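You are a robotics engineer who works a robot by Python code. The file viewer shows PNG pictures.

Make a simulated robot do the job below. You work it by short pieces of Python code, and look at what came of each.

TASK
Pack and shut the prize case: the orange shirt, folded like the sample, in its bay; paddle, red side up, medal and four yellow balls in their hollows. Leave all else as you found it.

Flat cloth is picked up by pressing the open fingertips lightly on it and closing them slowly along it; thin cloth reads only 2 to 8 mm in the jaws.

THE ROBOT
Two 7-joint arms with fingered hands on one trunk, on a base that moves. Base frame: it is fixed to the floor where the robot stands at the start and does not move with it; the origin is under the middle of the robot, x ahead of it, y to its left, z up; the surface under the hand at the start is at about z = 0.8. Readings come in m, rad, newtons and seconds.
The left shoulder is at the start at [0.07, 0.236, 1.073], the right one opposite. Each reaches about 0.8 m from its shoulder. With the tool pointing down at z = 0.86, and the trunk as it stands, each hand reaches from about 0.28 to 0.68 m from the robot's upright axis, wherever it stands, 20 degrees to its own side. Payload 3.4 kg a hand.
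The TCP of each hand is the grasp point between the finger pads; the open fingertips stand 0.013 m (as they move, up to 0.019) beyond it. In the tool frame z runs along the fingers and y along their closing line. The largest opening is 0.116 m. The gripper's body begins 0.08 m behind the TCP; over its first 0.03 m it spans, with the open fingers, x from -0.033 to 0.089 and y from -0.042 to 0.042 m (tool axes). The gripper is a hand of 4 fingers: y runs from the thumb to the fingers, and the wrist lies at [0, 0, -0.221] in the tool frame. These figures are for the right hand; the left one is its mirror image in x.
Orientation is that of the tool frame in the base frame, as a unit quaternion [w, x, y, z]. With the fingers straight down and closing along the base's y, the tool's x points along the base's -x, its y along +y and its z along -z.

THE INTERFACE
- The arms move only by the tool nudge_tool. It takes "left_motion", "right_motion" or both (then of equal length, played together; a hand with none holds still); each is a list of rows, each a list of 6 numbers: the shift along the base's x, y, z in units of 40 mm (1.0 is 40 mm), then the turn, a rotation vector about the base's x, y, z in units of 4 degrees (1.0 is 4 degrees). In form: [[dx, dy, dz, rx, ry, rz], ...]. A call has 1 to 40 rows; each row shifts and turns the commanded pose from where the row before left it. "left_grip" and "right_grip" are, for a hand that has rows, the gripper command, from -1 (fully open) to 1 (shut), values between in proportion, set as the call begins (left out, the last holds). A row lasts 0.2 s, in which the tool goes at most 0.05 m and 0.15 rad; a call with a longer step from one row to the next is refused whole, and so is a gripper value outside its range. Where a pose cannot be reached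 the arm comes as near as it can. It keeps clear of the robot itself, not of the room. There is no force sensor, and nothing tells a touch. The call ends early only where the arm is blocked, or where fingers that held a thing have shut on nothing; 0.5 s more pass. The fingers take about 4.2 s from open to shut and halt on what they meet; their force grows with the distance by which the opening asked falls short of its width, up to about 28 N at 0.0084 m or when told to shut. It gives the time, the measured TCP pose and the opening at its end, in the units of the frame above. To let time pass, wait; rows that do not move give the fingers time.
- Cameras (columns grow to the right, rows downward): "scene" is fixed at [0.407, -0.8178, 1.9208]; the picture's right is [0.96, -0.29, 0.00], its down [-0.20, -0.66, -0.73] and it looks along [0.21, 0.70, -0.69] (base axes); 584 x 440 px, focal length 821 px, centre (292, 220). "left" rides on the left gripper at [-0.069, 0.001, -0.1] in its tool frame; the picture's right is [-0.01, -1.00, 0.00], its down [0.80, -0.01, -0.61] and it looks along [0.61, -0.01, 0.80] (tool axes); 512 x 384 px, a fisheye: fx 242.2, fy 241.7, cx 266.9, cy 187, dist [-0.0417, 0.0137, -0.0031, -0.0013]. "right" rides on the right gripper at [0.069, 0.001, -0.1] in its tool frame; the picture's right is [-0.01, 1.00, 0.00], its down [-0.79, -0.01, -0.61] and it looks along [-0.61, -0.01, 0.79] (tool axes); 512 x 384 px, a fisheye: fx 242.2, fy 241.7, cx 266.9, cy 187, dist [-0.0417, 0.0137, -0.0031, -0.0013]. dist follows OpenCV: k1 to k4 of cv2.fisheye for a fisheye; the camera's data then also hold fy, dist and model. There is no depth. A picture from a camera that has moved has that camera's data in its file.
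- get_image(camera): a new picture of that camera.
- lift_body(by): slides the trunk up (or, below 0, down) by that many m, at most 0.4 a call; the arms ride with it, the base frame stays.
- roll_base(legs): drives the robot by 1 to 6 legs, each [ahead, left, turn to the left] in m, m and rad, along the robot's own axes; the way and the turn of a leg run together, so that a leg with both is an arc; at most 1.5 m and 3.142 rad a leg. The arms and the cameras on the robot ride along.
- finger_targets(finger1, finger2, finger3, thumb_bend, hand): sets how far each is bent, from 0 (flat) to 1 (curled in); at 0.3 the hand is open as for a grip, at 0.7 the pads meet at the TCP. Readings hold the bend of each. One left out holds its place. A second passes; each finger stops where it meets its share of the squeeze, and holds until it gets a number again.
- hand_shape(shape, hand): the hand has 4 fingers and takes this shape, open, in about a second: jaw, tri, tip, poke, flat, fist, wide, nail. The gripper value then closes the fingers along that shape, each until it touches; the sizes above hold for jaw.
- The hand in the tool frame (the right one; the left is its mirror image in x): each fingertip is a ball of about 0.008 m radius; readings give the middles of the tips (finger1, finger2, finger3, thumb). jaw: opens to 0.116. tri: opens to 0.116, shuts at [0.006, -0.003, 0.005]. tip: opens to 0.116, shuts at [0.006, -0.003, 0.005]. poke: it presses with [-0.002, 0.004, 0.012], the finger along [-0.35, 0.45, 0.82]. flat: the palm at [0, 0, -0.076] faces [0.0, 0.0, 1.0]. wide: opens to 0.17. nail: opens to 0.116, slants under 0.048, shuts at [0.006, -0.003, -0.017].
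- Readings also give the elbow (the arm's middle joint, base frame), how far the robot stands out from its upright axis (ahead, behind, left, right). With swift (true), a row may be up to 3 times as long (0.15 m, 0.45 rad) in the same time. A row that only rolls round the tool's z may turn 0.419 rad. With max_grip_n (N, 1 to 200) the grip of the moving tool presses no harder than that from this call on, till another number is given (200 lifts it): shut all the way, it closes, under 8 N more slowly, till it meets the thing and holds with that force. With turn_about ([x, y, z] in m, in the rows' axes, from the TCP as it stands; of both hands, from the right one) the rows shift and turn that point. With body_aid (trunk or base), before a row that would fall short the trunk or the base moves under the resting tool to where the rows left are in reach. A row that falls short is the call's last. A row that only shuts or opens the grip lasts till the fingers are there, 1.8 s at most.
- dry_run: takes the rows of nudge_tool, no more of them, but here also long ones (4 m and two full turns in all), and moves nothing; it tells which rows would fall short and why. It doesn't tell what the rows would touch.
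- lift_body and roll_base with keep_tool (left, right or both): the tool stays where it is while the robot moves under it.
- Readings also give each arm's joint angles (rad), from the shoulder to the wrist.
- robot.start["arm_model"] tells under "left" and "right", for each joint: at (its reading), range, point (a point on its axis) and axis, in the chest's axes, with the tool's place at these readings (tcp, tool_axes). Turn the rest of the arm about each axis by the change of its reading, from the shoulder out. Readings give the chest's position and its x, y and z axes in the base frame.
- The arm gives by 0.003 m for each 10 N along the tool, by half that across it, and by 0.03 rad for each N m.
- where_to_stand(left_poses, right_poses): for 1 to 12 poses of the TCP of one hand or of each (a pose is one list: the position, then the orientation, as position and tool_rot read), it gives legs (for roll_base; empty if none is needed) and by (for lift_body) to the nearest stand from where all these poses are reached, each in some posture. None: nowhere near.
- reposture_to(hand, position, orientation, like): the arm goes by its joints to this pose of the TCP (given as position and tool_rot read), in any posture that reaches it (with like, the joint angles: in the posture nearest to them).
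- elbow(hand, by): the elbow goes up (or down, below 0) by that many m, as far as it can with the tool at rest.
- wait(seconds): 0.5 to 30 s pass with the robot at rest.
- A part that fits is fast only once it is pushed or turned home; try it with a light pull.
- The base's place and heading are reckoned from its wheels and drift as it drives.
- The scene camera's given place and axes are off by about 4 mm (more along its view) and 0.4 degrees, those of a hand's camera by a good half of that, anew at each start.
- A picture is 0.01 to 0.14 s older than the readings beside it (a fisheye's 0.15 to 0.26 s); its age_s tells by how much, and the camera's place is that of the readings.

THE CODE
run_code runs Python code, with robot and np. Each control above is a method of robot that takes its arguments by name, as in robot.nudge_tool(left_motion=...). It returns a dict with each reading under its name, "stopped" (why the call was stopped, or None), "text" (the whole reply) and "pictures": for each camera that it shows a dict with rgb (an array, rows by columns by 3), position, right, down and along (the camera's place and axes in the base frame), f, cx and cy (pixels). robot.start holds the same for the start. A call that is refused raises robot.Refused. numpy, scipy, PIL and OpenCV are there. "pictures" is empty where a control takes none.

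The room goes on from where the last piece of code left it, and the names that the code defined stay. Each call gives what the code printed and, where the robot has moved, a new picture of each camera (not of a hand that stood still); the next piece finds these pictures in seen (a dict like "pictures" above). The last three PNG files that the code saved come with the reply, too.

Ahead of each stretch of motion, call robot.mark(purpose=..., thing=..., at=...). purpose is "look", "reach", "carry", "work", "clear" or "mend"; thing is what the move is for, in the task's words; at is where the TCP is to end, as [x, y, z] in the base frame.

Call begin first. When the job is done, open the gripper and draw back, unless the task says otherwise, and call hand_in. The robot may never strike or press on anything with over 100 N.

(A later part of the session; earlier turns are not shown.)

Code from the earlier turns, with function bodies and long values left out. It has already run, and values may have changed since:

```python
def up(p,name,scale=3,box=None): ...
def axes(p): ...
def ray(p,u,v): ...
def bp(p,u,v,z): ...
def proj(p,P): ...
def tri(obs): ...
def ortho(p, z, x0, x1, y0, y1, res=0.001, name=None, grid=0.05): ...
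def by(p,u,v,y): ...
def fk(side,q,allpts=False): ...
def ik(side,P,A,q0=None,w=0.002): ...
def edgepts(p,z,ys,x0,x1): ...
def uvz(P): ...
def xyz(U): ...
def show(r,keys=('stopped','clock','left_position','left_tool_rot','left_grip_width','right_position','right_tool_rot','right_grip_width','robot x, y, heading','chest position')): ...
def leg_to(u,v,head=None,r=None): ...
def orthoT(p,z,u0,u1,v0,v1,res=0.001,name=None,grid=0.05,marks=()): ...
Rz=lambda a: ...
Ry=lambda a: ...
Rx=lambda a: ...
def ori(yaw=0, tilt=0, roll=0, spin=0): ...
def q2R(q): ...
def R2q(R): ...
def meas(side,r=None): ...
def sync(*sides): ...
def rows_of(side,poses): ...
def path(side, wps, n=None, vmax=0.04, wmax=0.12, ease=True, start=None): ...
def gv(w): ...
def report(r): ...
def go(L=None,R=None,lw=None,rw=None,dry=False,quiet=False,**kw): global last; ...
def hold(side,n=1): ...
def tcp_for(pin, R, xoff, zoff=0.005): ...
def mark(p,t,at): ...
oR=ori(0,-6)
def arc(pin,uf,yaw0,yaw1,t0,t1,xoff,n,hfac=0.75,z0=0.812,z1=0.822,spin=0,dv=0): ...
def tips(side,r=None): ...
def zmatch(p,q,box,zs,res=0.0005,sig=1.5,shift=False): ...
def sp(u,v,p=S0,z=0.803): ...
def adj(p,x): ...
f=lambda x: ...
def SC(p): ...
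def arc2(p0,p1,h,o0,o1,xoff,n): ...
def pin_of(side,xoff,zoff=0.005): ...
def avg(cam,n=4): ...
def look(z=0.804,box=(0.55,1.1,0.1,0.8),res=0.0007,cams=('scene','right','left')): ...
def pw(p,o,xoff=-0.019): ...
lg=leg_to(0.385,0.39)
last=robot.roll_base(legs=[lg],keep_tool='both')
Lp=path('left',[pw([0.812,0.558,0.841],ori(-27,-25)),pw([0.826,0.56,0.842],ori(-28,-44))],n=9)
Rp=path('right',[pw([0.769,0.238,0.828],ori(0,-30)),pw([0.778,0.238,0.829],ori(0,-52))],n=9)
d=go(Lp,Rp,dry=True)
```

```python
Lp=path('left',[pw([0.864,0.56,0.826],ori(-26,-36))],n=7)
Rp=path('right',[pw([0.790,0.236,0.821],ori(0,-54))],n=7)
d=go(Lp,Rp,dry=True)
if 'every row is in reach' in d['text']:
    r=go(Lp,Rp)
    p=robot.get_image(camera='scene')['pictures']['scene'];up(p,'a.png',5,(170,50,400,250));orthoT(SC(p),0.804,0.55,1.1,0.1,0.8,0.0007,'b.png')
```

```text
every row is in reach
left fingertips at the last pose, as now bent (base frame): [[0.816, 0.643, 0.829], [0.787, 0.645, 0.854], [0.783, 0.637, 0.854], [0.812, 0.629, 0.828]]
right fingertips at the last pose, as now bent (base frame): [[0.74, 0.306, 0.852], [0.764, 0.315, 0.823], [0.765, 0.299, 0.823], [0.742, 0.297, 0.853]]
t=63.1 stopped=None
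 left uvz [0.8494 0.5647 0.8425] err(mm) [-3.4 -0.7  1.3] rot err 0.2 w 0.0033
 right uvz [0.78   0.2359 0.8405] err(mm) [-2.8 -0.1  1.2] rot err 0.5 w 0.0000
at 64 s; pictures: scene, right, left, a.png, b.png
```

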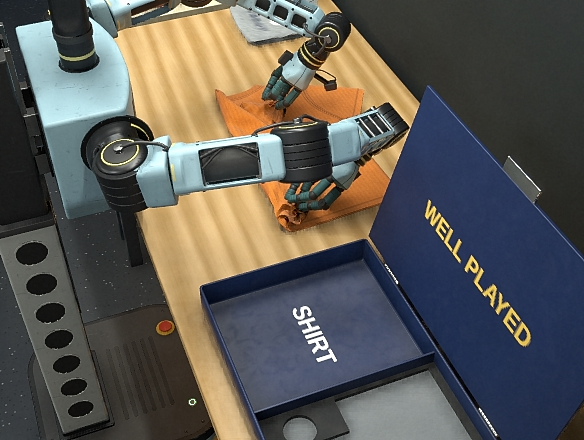

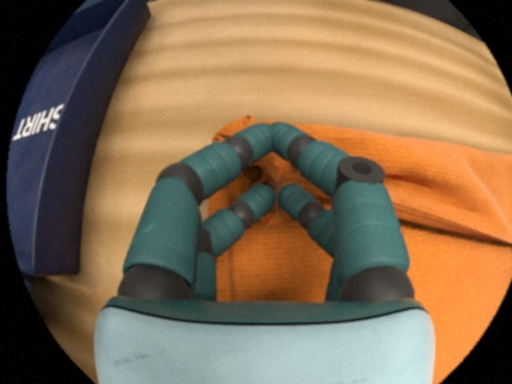

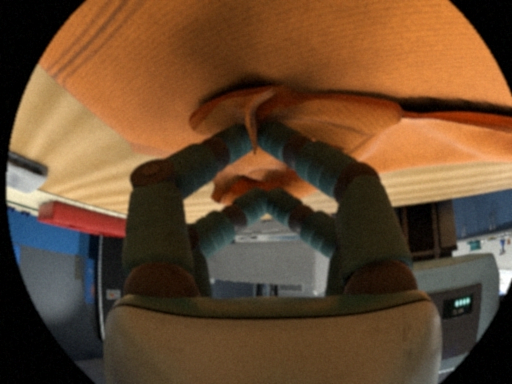

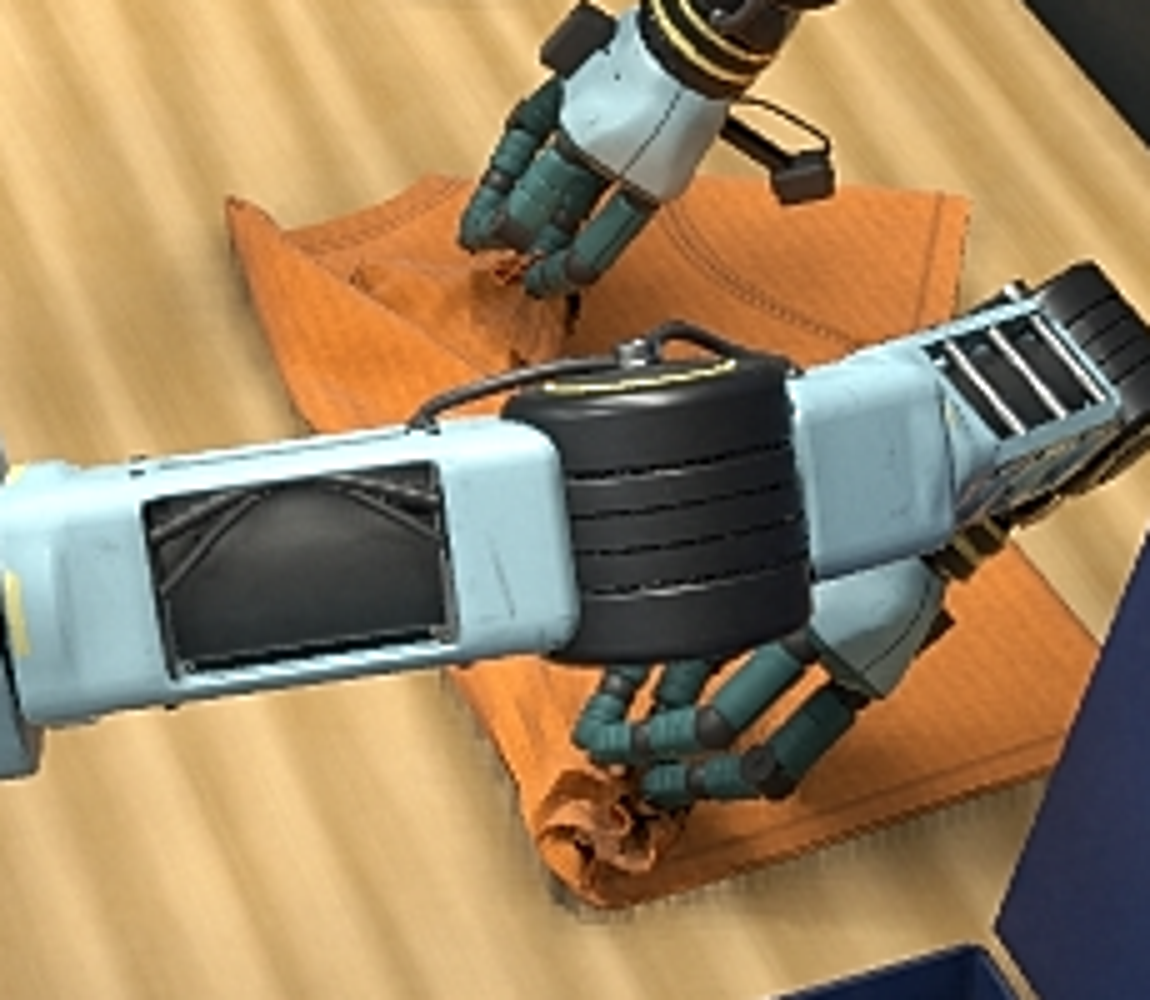

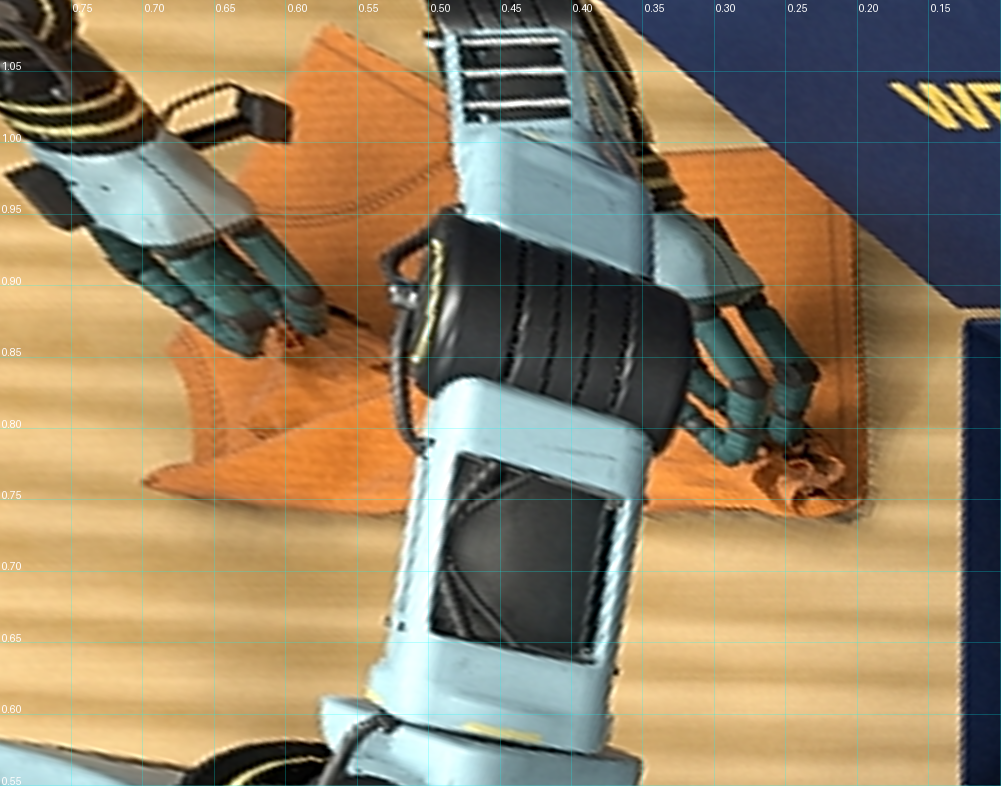

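```python
Lp=path('left',[pw([0.822,0.56,0.828],ori(-27,-40))],n=6)
Rp=path('right',[pw([0.772,0.234,0.821],ori(0,-54))],n=6)
r=go(Lp,Rp)
mark('clear','orange shirt, near flap',[0.9,0.56,0.95])
Lp=hold('left',5)+path('left',[pw([0.83,0.56,0.84],ori(-27,-38))],n=3)
Rp=hold('right',5)+path('right',[pw([0.78,0.234,0.833],ori(0,-52))],n=3)
r=go(Lp,Rp,lw=0.045,rw=0.045)
p=robot.get_image(camera='scene')['pictures']['scene'];up(p,'a.png',5,(170,50,400,250));orthoT(SC(p),0.804,0.55,1.1,0.1,0.8,0.0007,'b.png');
```

```text
t=67.5 stopped=None
 left uvz [0.8089 0.5644 0.8448] err(mm) [-3.  -0.7  0.8] rot err 0.2 w 0.0033
 right uvz [0.7624 0.2337 0.8407] err(mm) [-2.5 -0.3  1.4] rot err 0.5 w 0.0000
t=70.5 stopped=None
 left uvz [0.8163 0.5655 0.8566] err(mm) [-3.1  0.1  1. ] rot err 0.4 w 0.0455
 right uvz [0.7697 0.2339 0.8522] err(mm) [-2.5 -0.1  1.1] rot err 0.2 w 0.0451
at 70 s; pictures: scene, right, left, a.png, b.png
```

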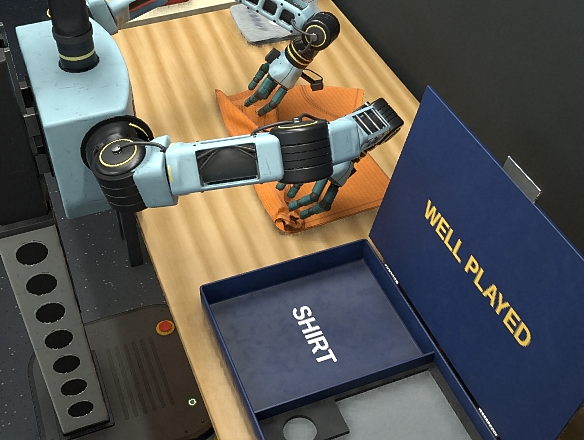

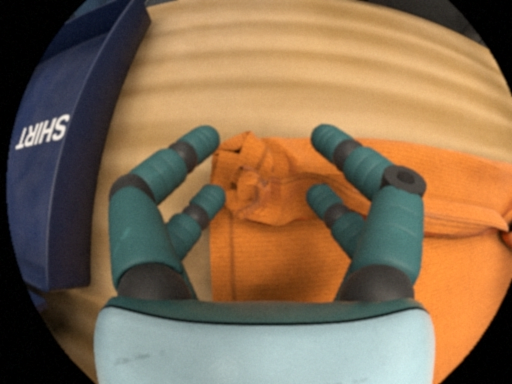

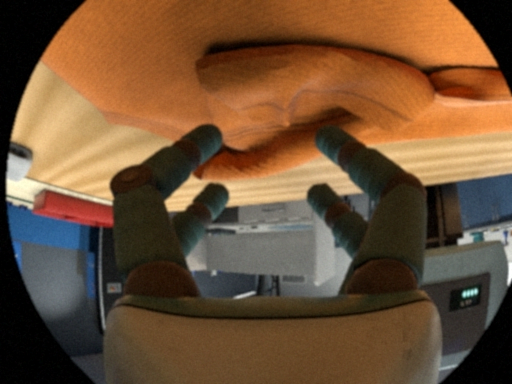

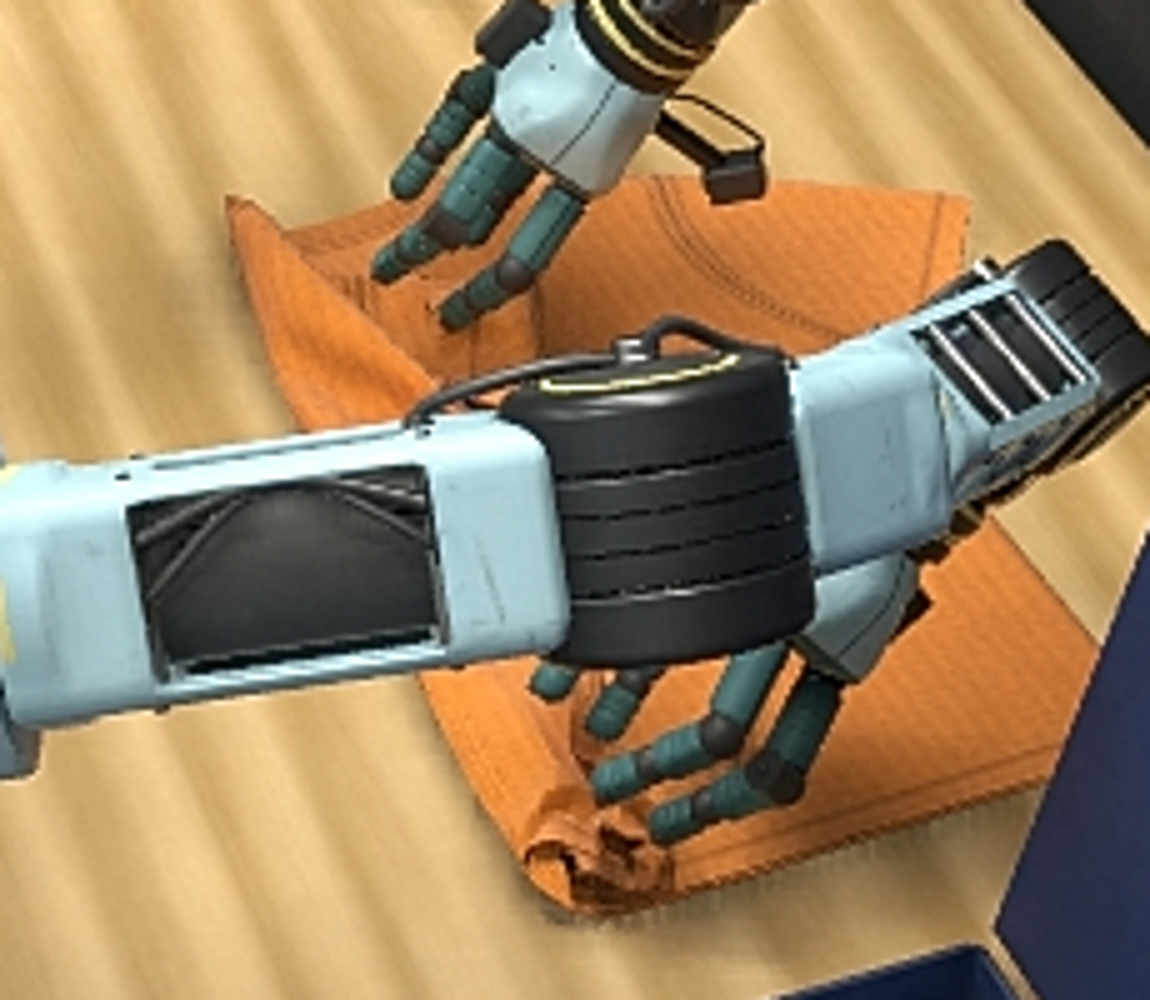

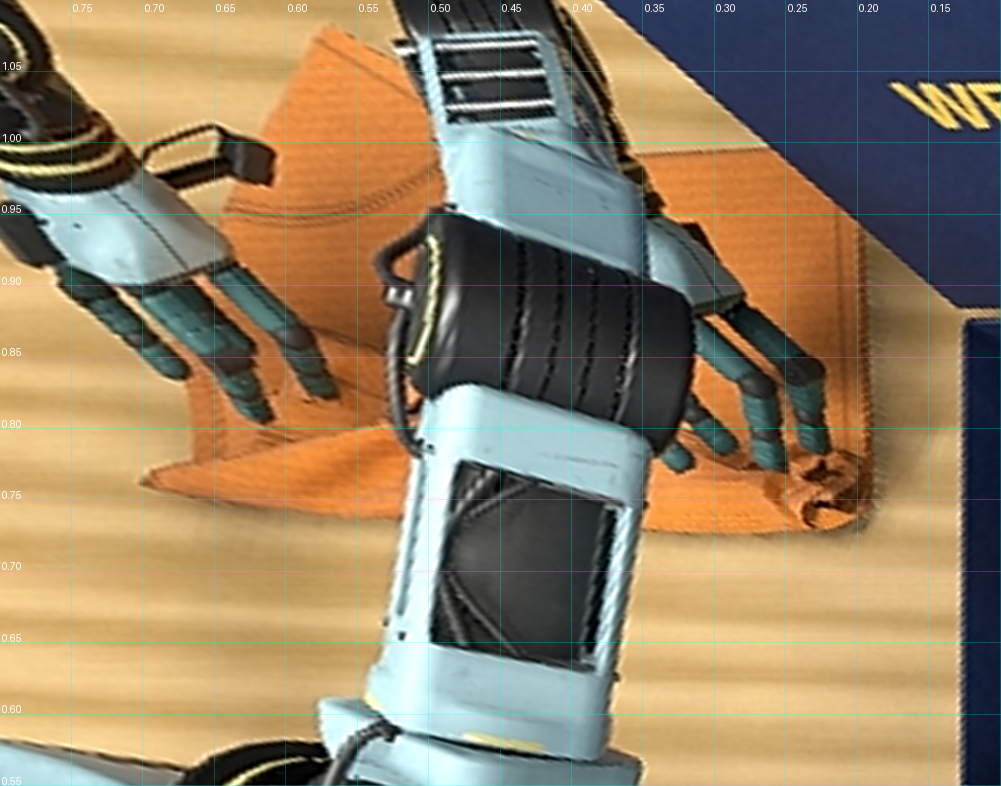

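```python
Lp=path('left',[([0.84,0.57,0.92],ori(-20,-20)),([0.90,0.58,1.0],ori(-10,10))],n=10)
Rp=path('right',[([0.79,0.24,0.91],ori(0,-38)),([0.85,0.26,1.0],ori(0,-15))],n=10)
r=go(Lp,Rp)
look(z=0.808,box=(0.62,1.12,0.12,0.78),res=0.0005)
```

```text
t=72.9 stopped=None
 left uvz [0.8972 0.58   1.0008] err(mm) [-2.8  0.   0.8] rot err 0.2 w 0.0455
 right uvz [0.8474 0.2599 1.0008] err(mm) [-2.6 -0.1  0.8] rot err 0.3 w 0.0451
at 73 s; pictures: scene, right, left, a.png, b.png, c.png
```

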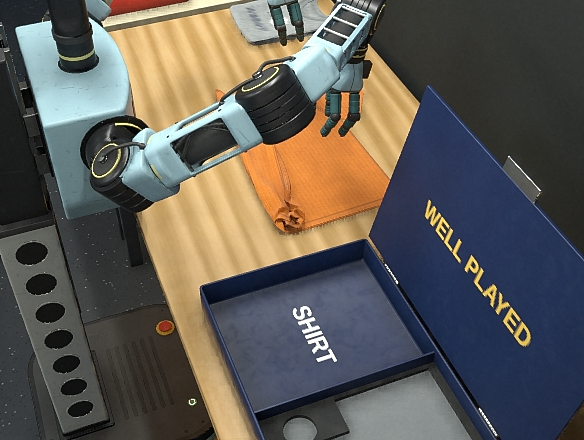

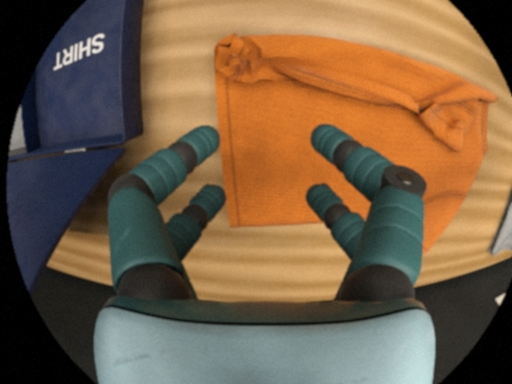

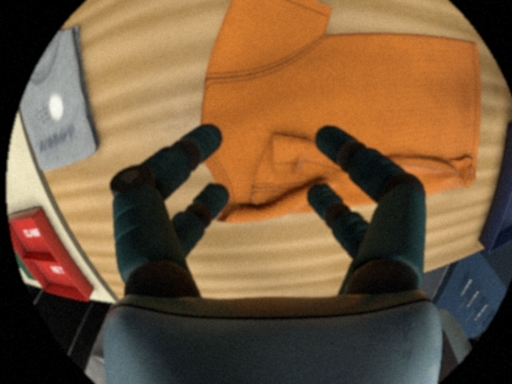

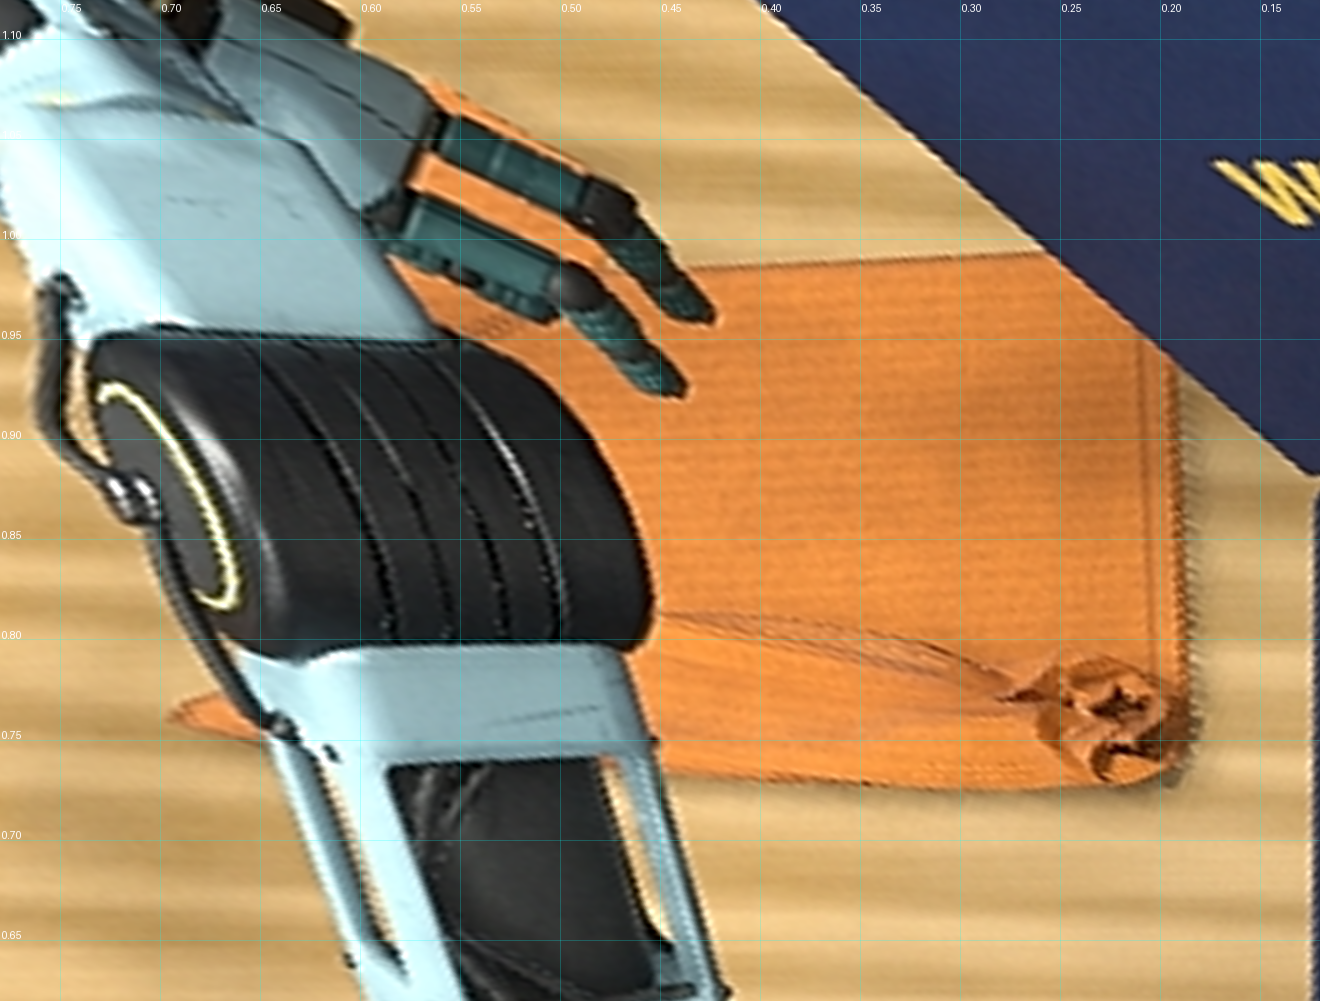

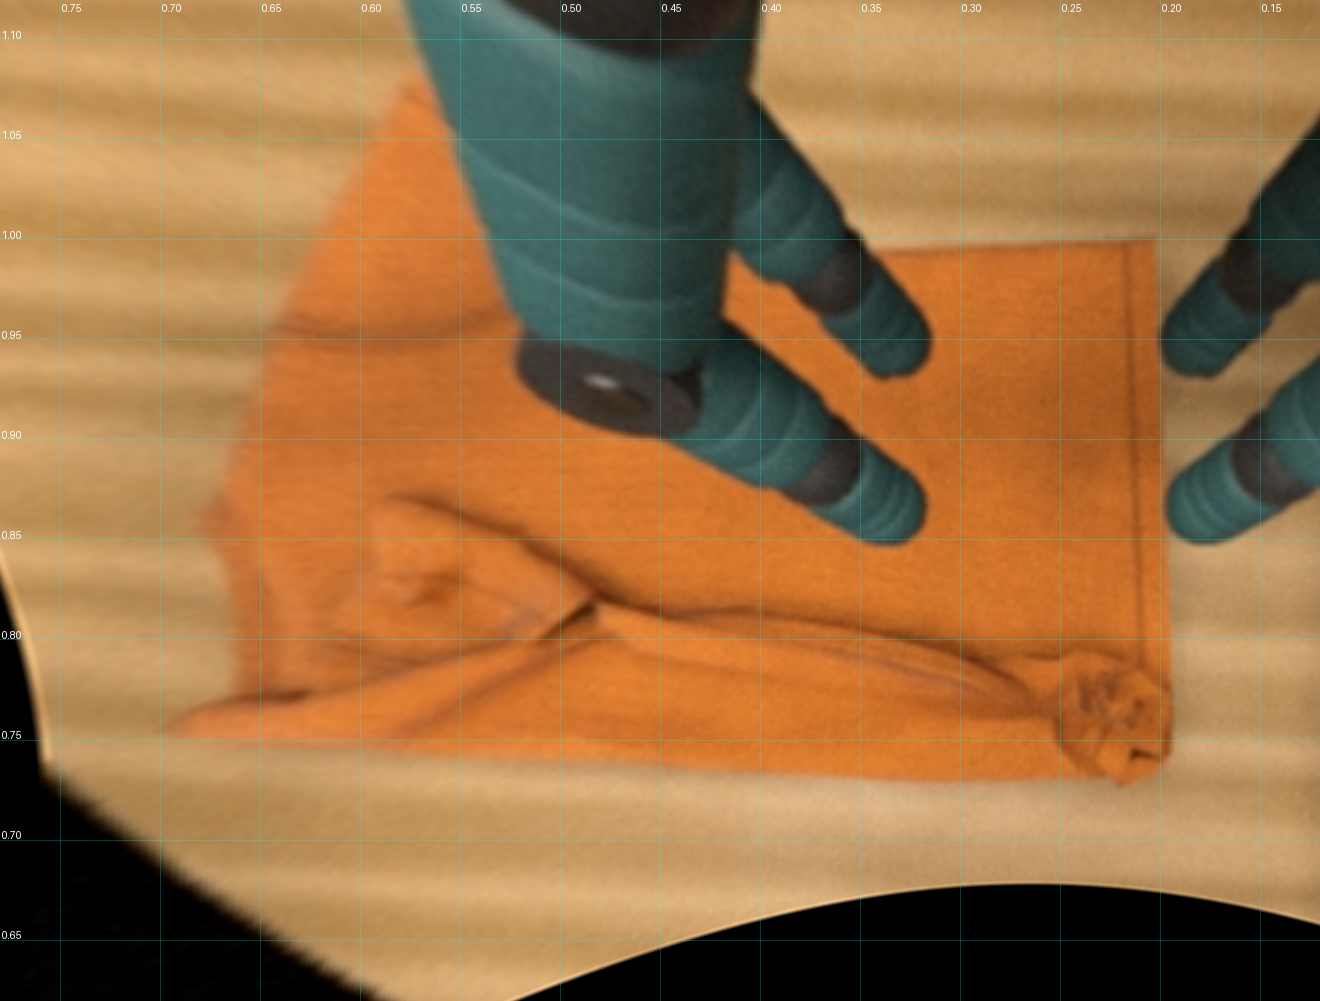

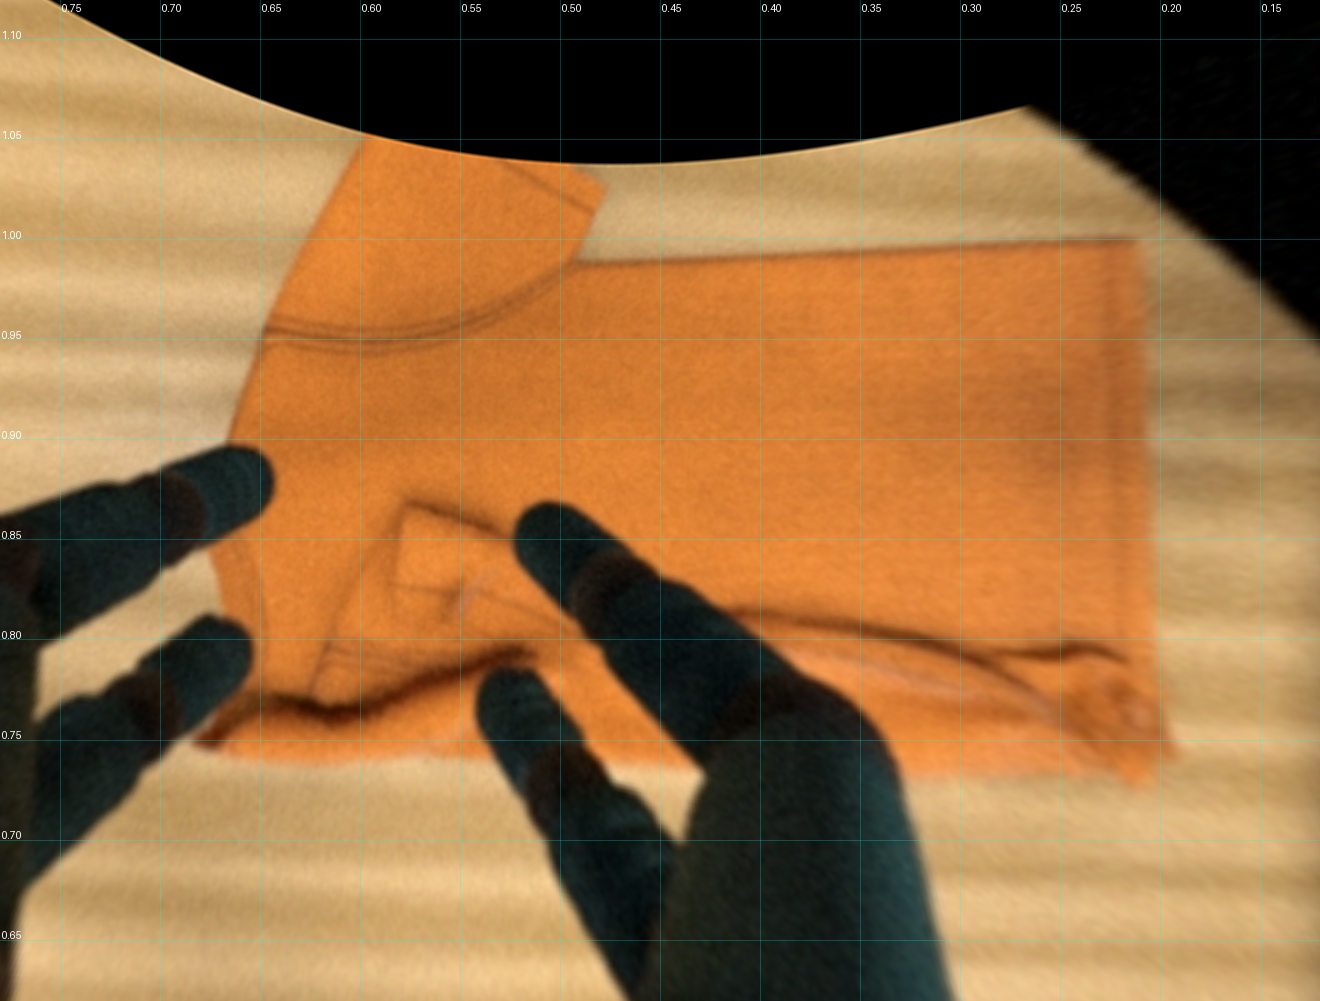

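```python
sync()
mark('mend','orange shirt, roll the near shoulder fold out to its line',[0.715,0.625,0.821])
oV=ori(0,0)
Lp=path('left',[([0.82,0.62,0.89],ori(0,6)),([0.812,0.624,0.845],ori(0,6))],n=10)
Rp=path('right',[([0.90,0.41,0.88],oV),([0.905,0.425,0.8135],oV)],n=10)
d=go(Lp,Rp,dry=True)
if 'every row is in reach' in d['text']:
    r=go(Lp,Rp,lw=0.036)
    look(z=0.808,box=(0.66,0.94,0.42,0.74),res=0.0003,cams=('right','left'))
```

```text
every row is in reach
left fingertips at the last pose, as now bent (base frame): [[0.773, 0.723, 0.842], [0.735, 0.72, 0.838], [0.74, 0.659, 0.839], [0.777, 0.661, 0.843]]
right fingertips at the last pose, as now bent (base frame): [[0.844, 0.528, 0.809], [0.882, 0.532, 0.81], [0.887, 0.471, 0.809], [0.849, 0.468, 0.809]]
t=76.5 stopped=None
 left uvz [0.812  0.6238 0.845 ] err(mm) [ 0.  -0.2 -0. ] rot err 0.4 w 0.0359
 right uvz [0.9046 0.4256 0.8152] err(mm) [-0.4  0.6  1.7] rot err 0.3 w 0.0458
at 77 s; pictures: scene, right, left, a.png, b.png
```

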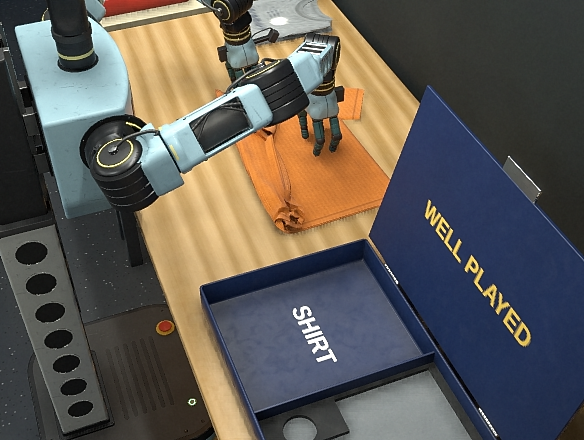

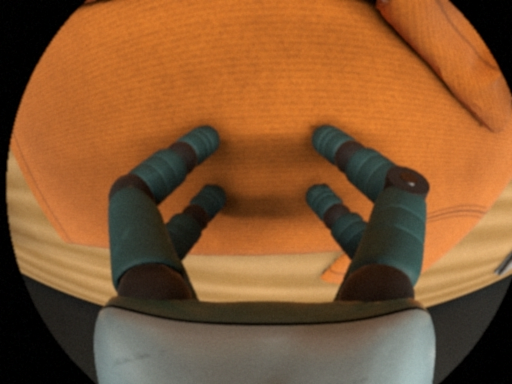

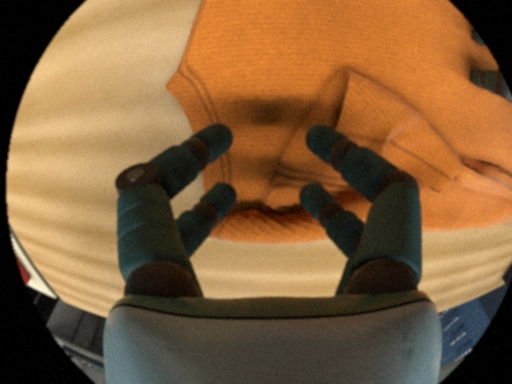

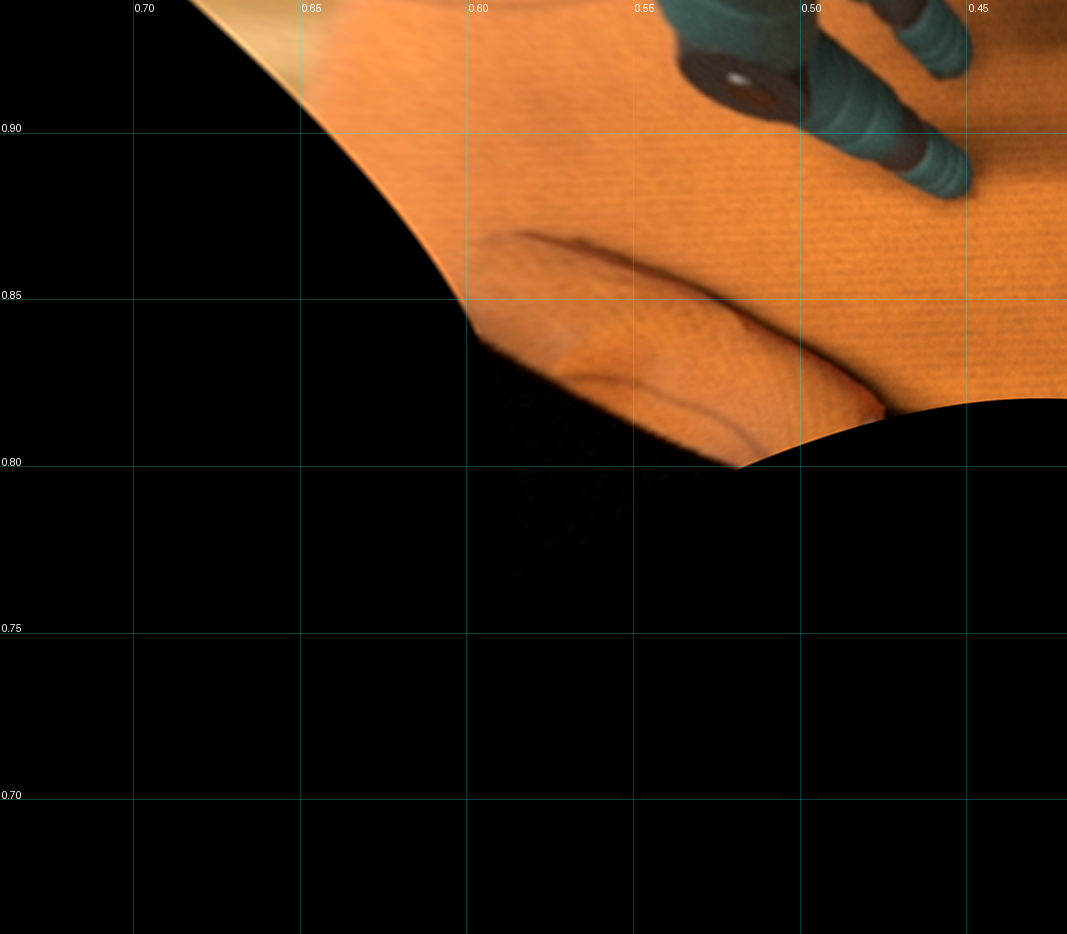

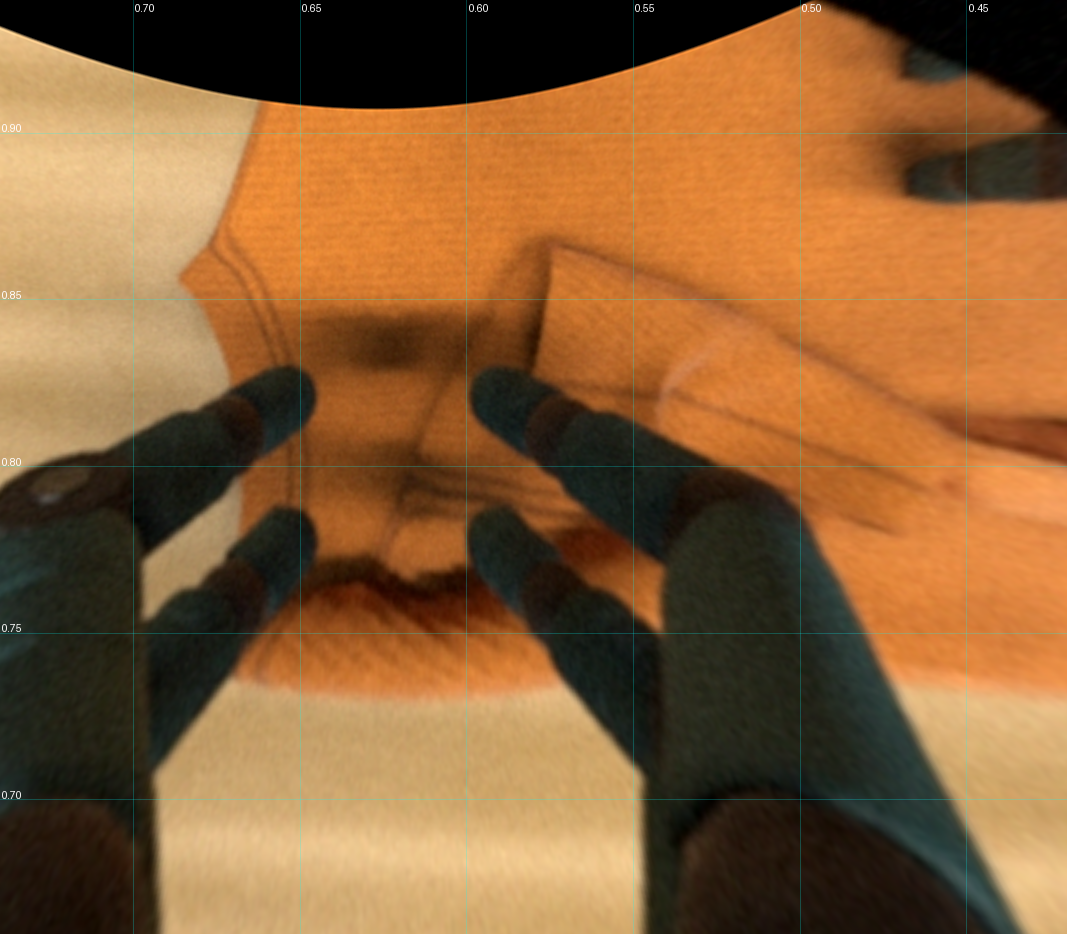

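```python
o=ori(0,6)
Lp=path('left',[([0.807,0.624,0.826],o),([0.795,0.624,0.8235],o),([0.75,0.625,0.823],o),([0.712,0.626,0.823],o)],n=18,vmax=0.01)
r=go(Lp,None)
look(z=0.806,box=(0.62,0.94,0.42,0.74),res=0.0004,cams=('scene','left'))
```

```text
t=80.9 stopped=None
 left uvz [0.7137 0.626  0.8223] err(mm) [ 1.7  0.  -0.7] rot err 0.3 w 0.0359
 right uvz [0.9046 0.4257 0.8153] err(mm) [-0.4  0.7  1.8] rot err 0.2 w 0.0458
at 81 s; pictures: scene, left, a.png, b.png
```

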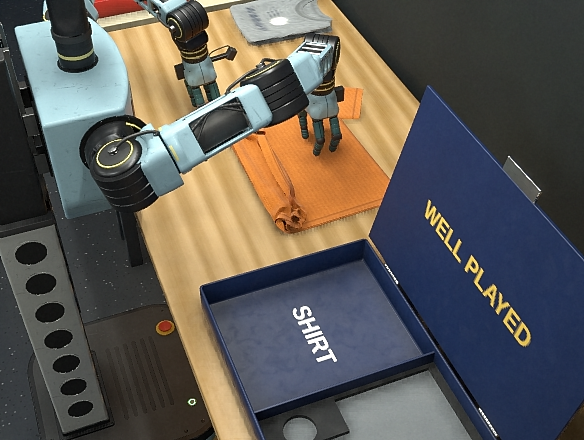

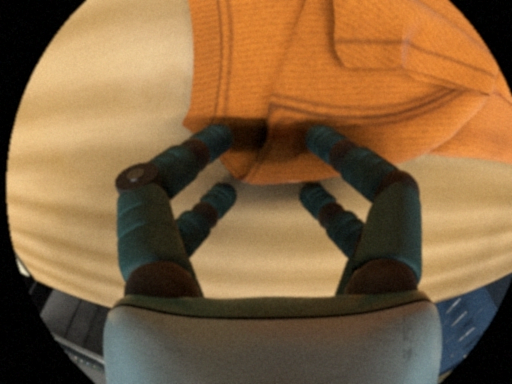

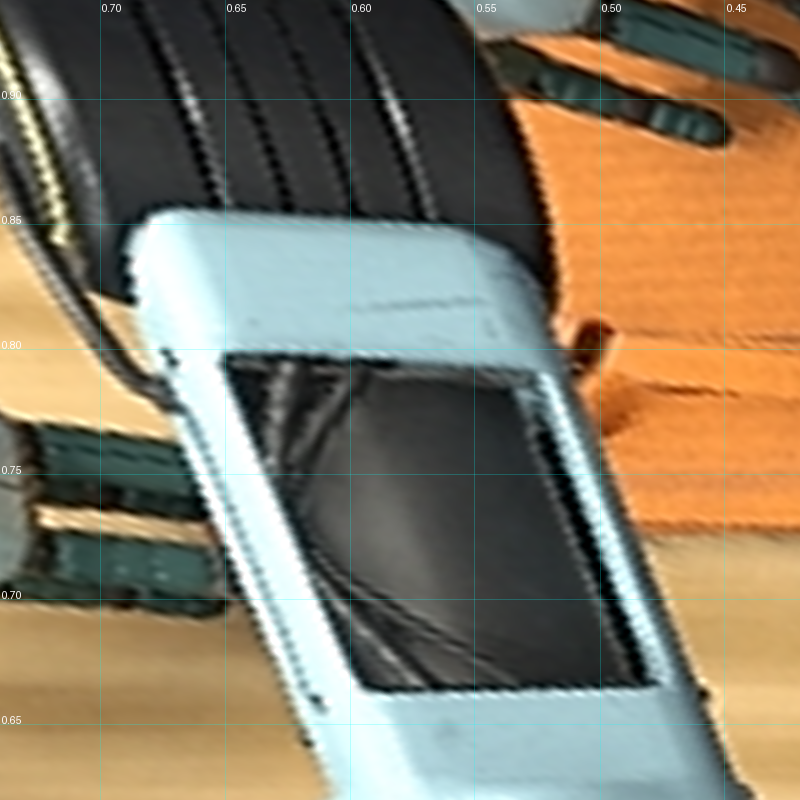

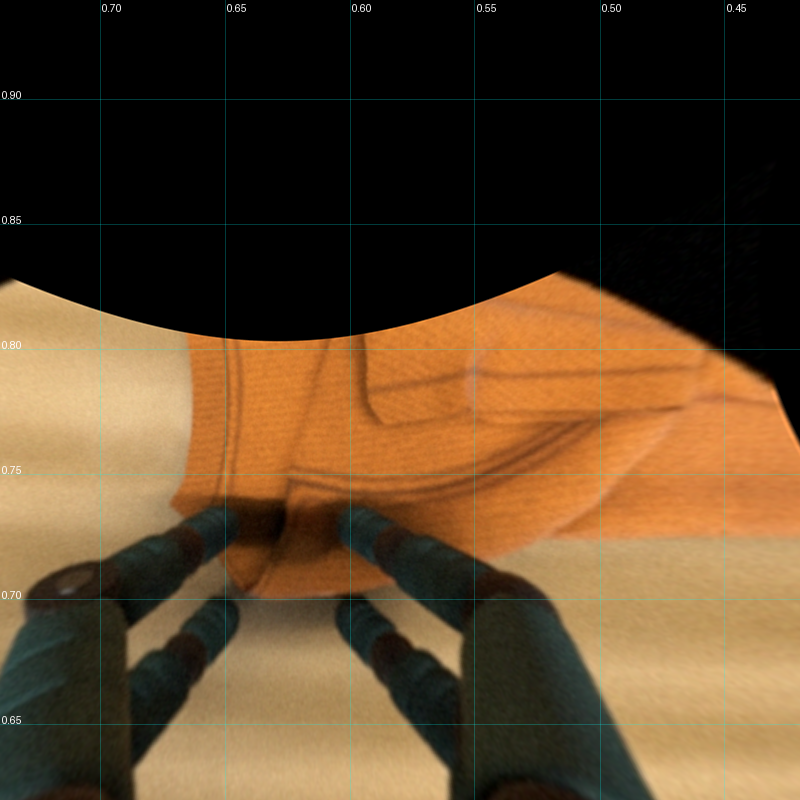

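```python
o=ori(0,6)
Lp=path('left',[([0.714,0.622,0.85],o),([0.75,0.59,0.895],ori(0,6,-6)),([0.78,0.57,0.90],ori(0,6,-10))],n=8)
r=go(Lp,None)
look(z=0.808,box=(0.66,0.92,0.34,0.72),res=0.0003,cams=('left',))
up(P_left,'b.png',2.5)
```

```text
t=83.2 stopped=None
 left uvz [0.7799 0.5699 0.9003] err(mm) [-0.1 -0.1  0.3] rot err 0.4 w 0.0359
 right uvz [0.9047 0.4259 0.8153] err(mm) [-0.3  0.9  1.8] rot err 0.2 w 0.0460
at 83 s; pictures: scene, left, a.png, b.png
```

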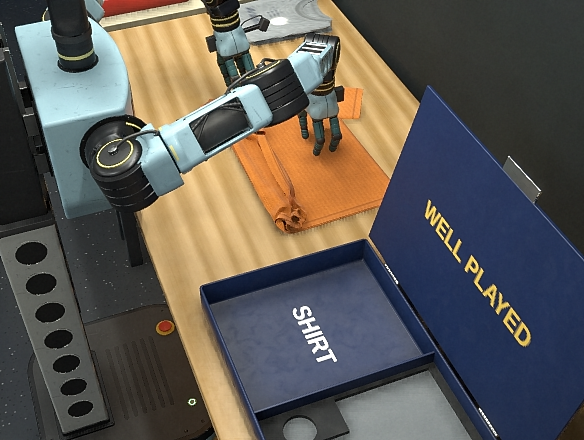

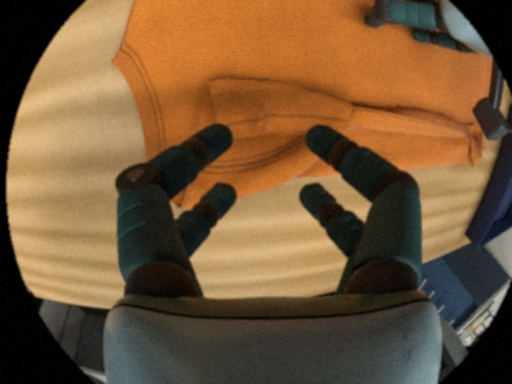

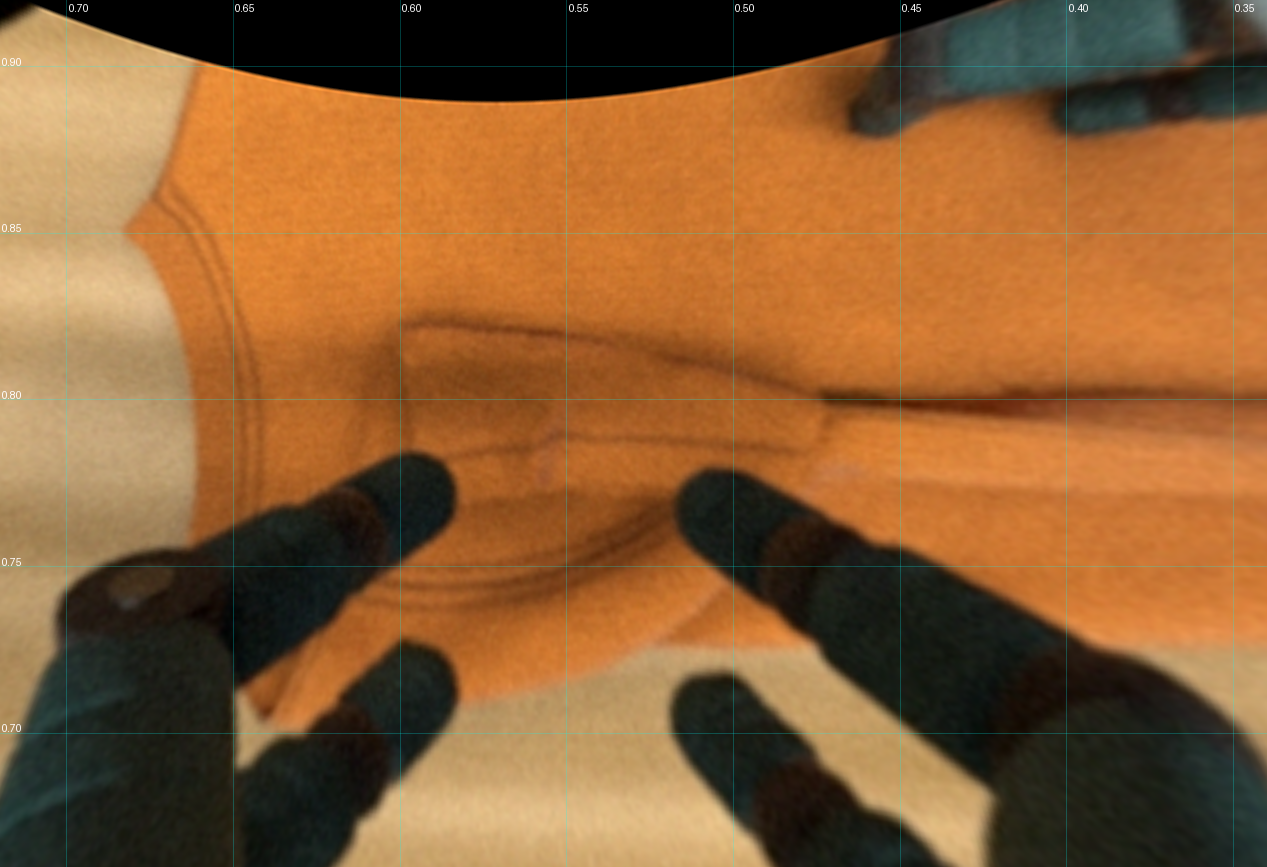

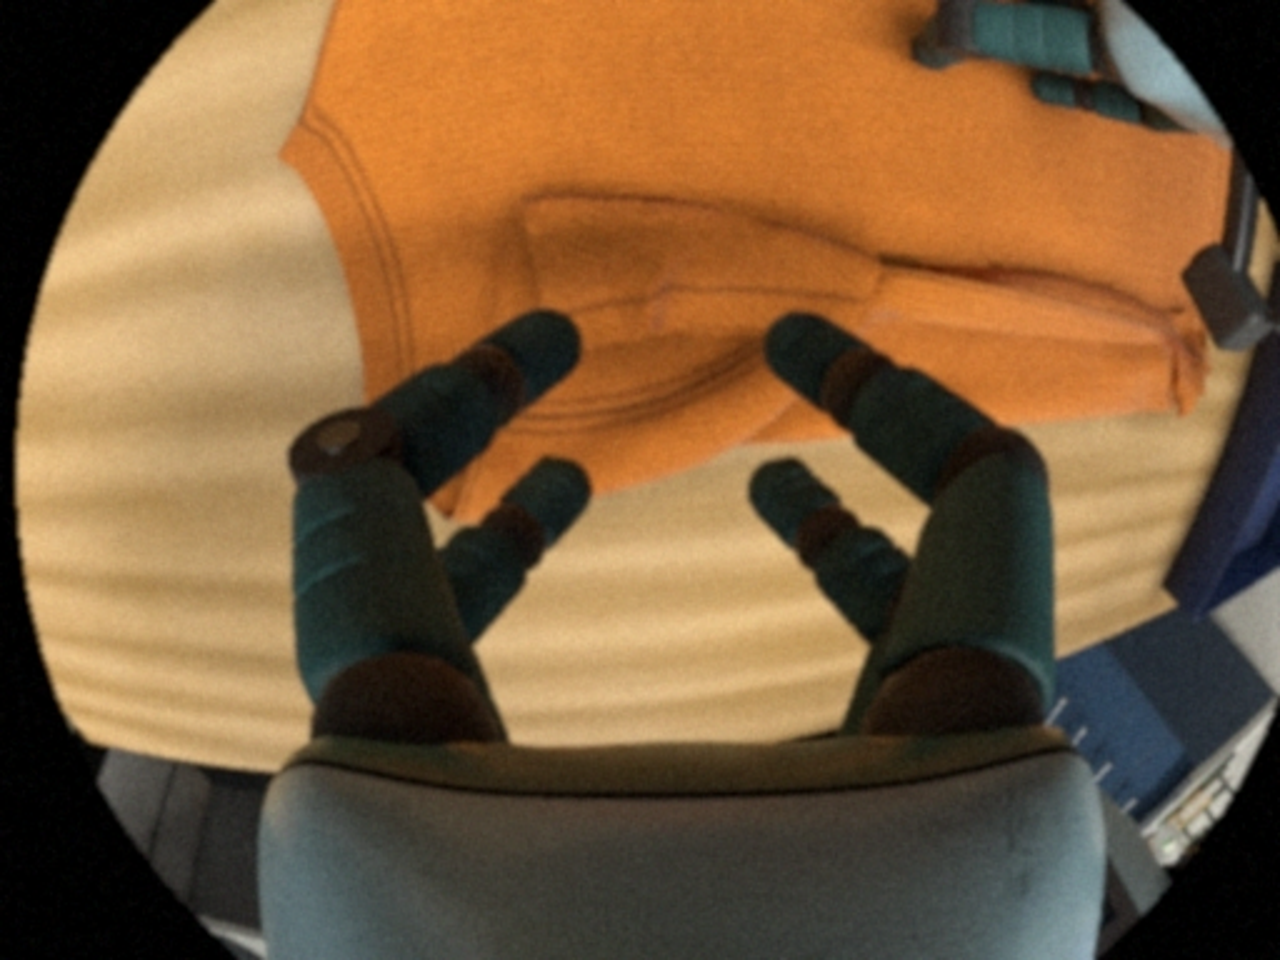

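```python
mark('mend','orange shirt, smooth the bunched hem corner',[0.767,0.19,0.823])
Lp=path('left',[([0.768,0.48,0.88],ori(0,3,-3)),([0.764,0.445,0.84],oV),([0.764,0.44,0.8155],oV)],n=16)
Rp=path('right',[([0.90,0.41,0.85],ori(3,0)),([0.83,0.29,0.885],ori(50,0)),([0.768,0.27,0.87],ori(90,0,-8))],n=16)
d=go(Lp,Rp,dry=True)
if 'every row is in reach' in d['text']:
    r=go(Lp,Rp,rw=0.02)
    look(z=0.812,box=(0.68,0.88,0.14,0.40),res=0.00025,cams=('right',))
    up(P_right,'b.png',2.5);up(robot.get_image(camera='scene')['pictures']['scene'],'c.png',10,(240,160,340,250))
```

```text
every row is in reach
left fingertips at the last pose, as now bent (base frame): [[0.741, 0.531, 0.81], [0.703, 0.527, 0.81], [0.707, 0.476, 0.81], [0.744, 0.479, 0.81]]
right fingertips at the last pose, as now bent (base frame): [[0.715, 0.312, 0.861], [0.711, 0.35, 0.861], [0.772, 0.356, 0.871], [0.775, 0.318, 0.871]]
t=84.8 stopped=stopped in row 5 (right hand): the held thing left the tool; the commanded pose is now the measured one
 left uvz [0.7754 0.5339 0.8969] err(mm) [11.4 93.9 81.4] rot err 9.2 w 0.0359
 right uvz [0.8861 0.3796 0.8661] err(mm) [118.1 109.6  -3.9] rot err 75.9 w 0.0200
clock: 84.8
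left_position: [0.7275, 0.5975, 0.8969]
left_tool_rot: [0.048, -0.047, 0.996, -0.064]
left_grip_width: 0.0359
left_shape: jaw
left_bend: [0.58, 0.58, 0.58, 0.58]
left_fingertips: [[-0.0196, 0.0251, 0.0048], [0.0192, 0.0256, 0.0049], [0.0184, -0.0261, 0.0048], [-0.018, -0.0265, 0.0042]]
left_joint angles: [2.054, 0.949, -1.922, 2.231, -1.367, 1.29, -0.333]
left_elbow: [0.549, 0.885, 1.148]
right_position: [0.8508, 0.4532, 0.8661]
right_tool_rot: [0.001, -0.168, 0.986, 0.0]
right_grip_width: 0.02
right_shape: jaw
right_bend: [0.63, 0.63, 0.63, 0.63]
right_fingertips: [[0.0193, 0.0179, 0.0053], [-0.0192, 0.0179, 0.0035], [-0.0194, -0.018, 0.0052], [0.0186, -0.0182, 0.0053]]
right_joint angles: [2.011, 0.138, -2.117, 1.382, -1.025, 1.227, 2.342]
right_elbow: [0.695, 0.202, 1.176]
left joints allow a turn about the tool's z of: [2.618, -3.491]
right joints allow a turn about the tool's z of: [0.873, -5.411]
trunk travel left (down, up): [-0.579, 0.361]
robot x, y, heading: [0.3517, 0.4234, 0.083]
stands out: [0.55, 0.26, 0.51, 0.32]
chest position: [0.354, 0.4263, 1.0728]
chest axes: [[0.9967, 0.0813, -0.0029], [-0.0813, 0.9967, -0.0012], [0.0028, 0.0014, 1.0]]
stopped in row 5 (right hand): the held thing left the tool; the commanded pose is now the measured one
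at 85 s; pictures: scene, right, left, a.png, b.png, c.png
```

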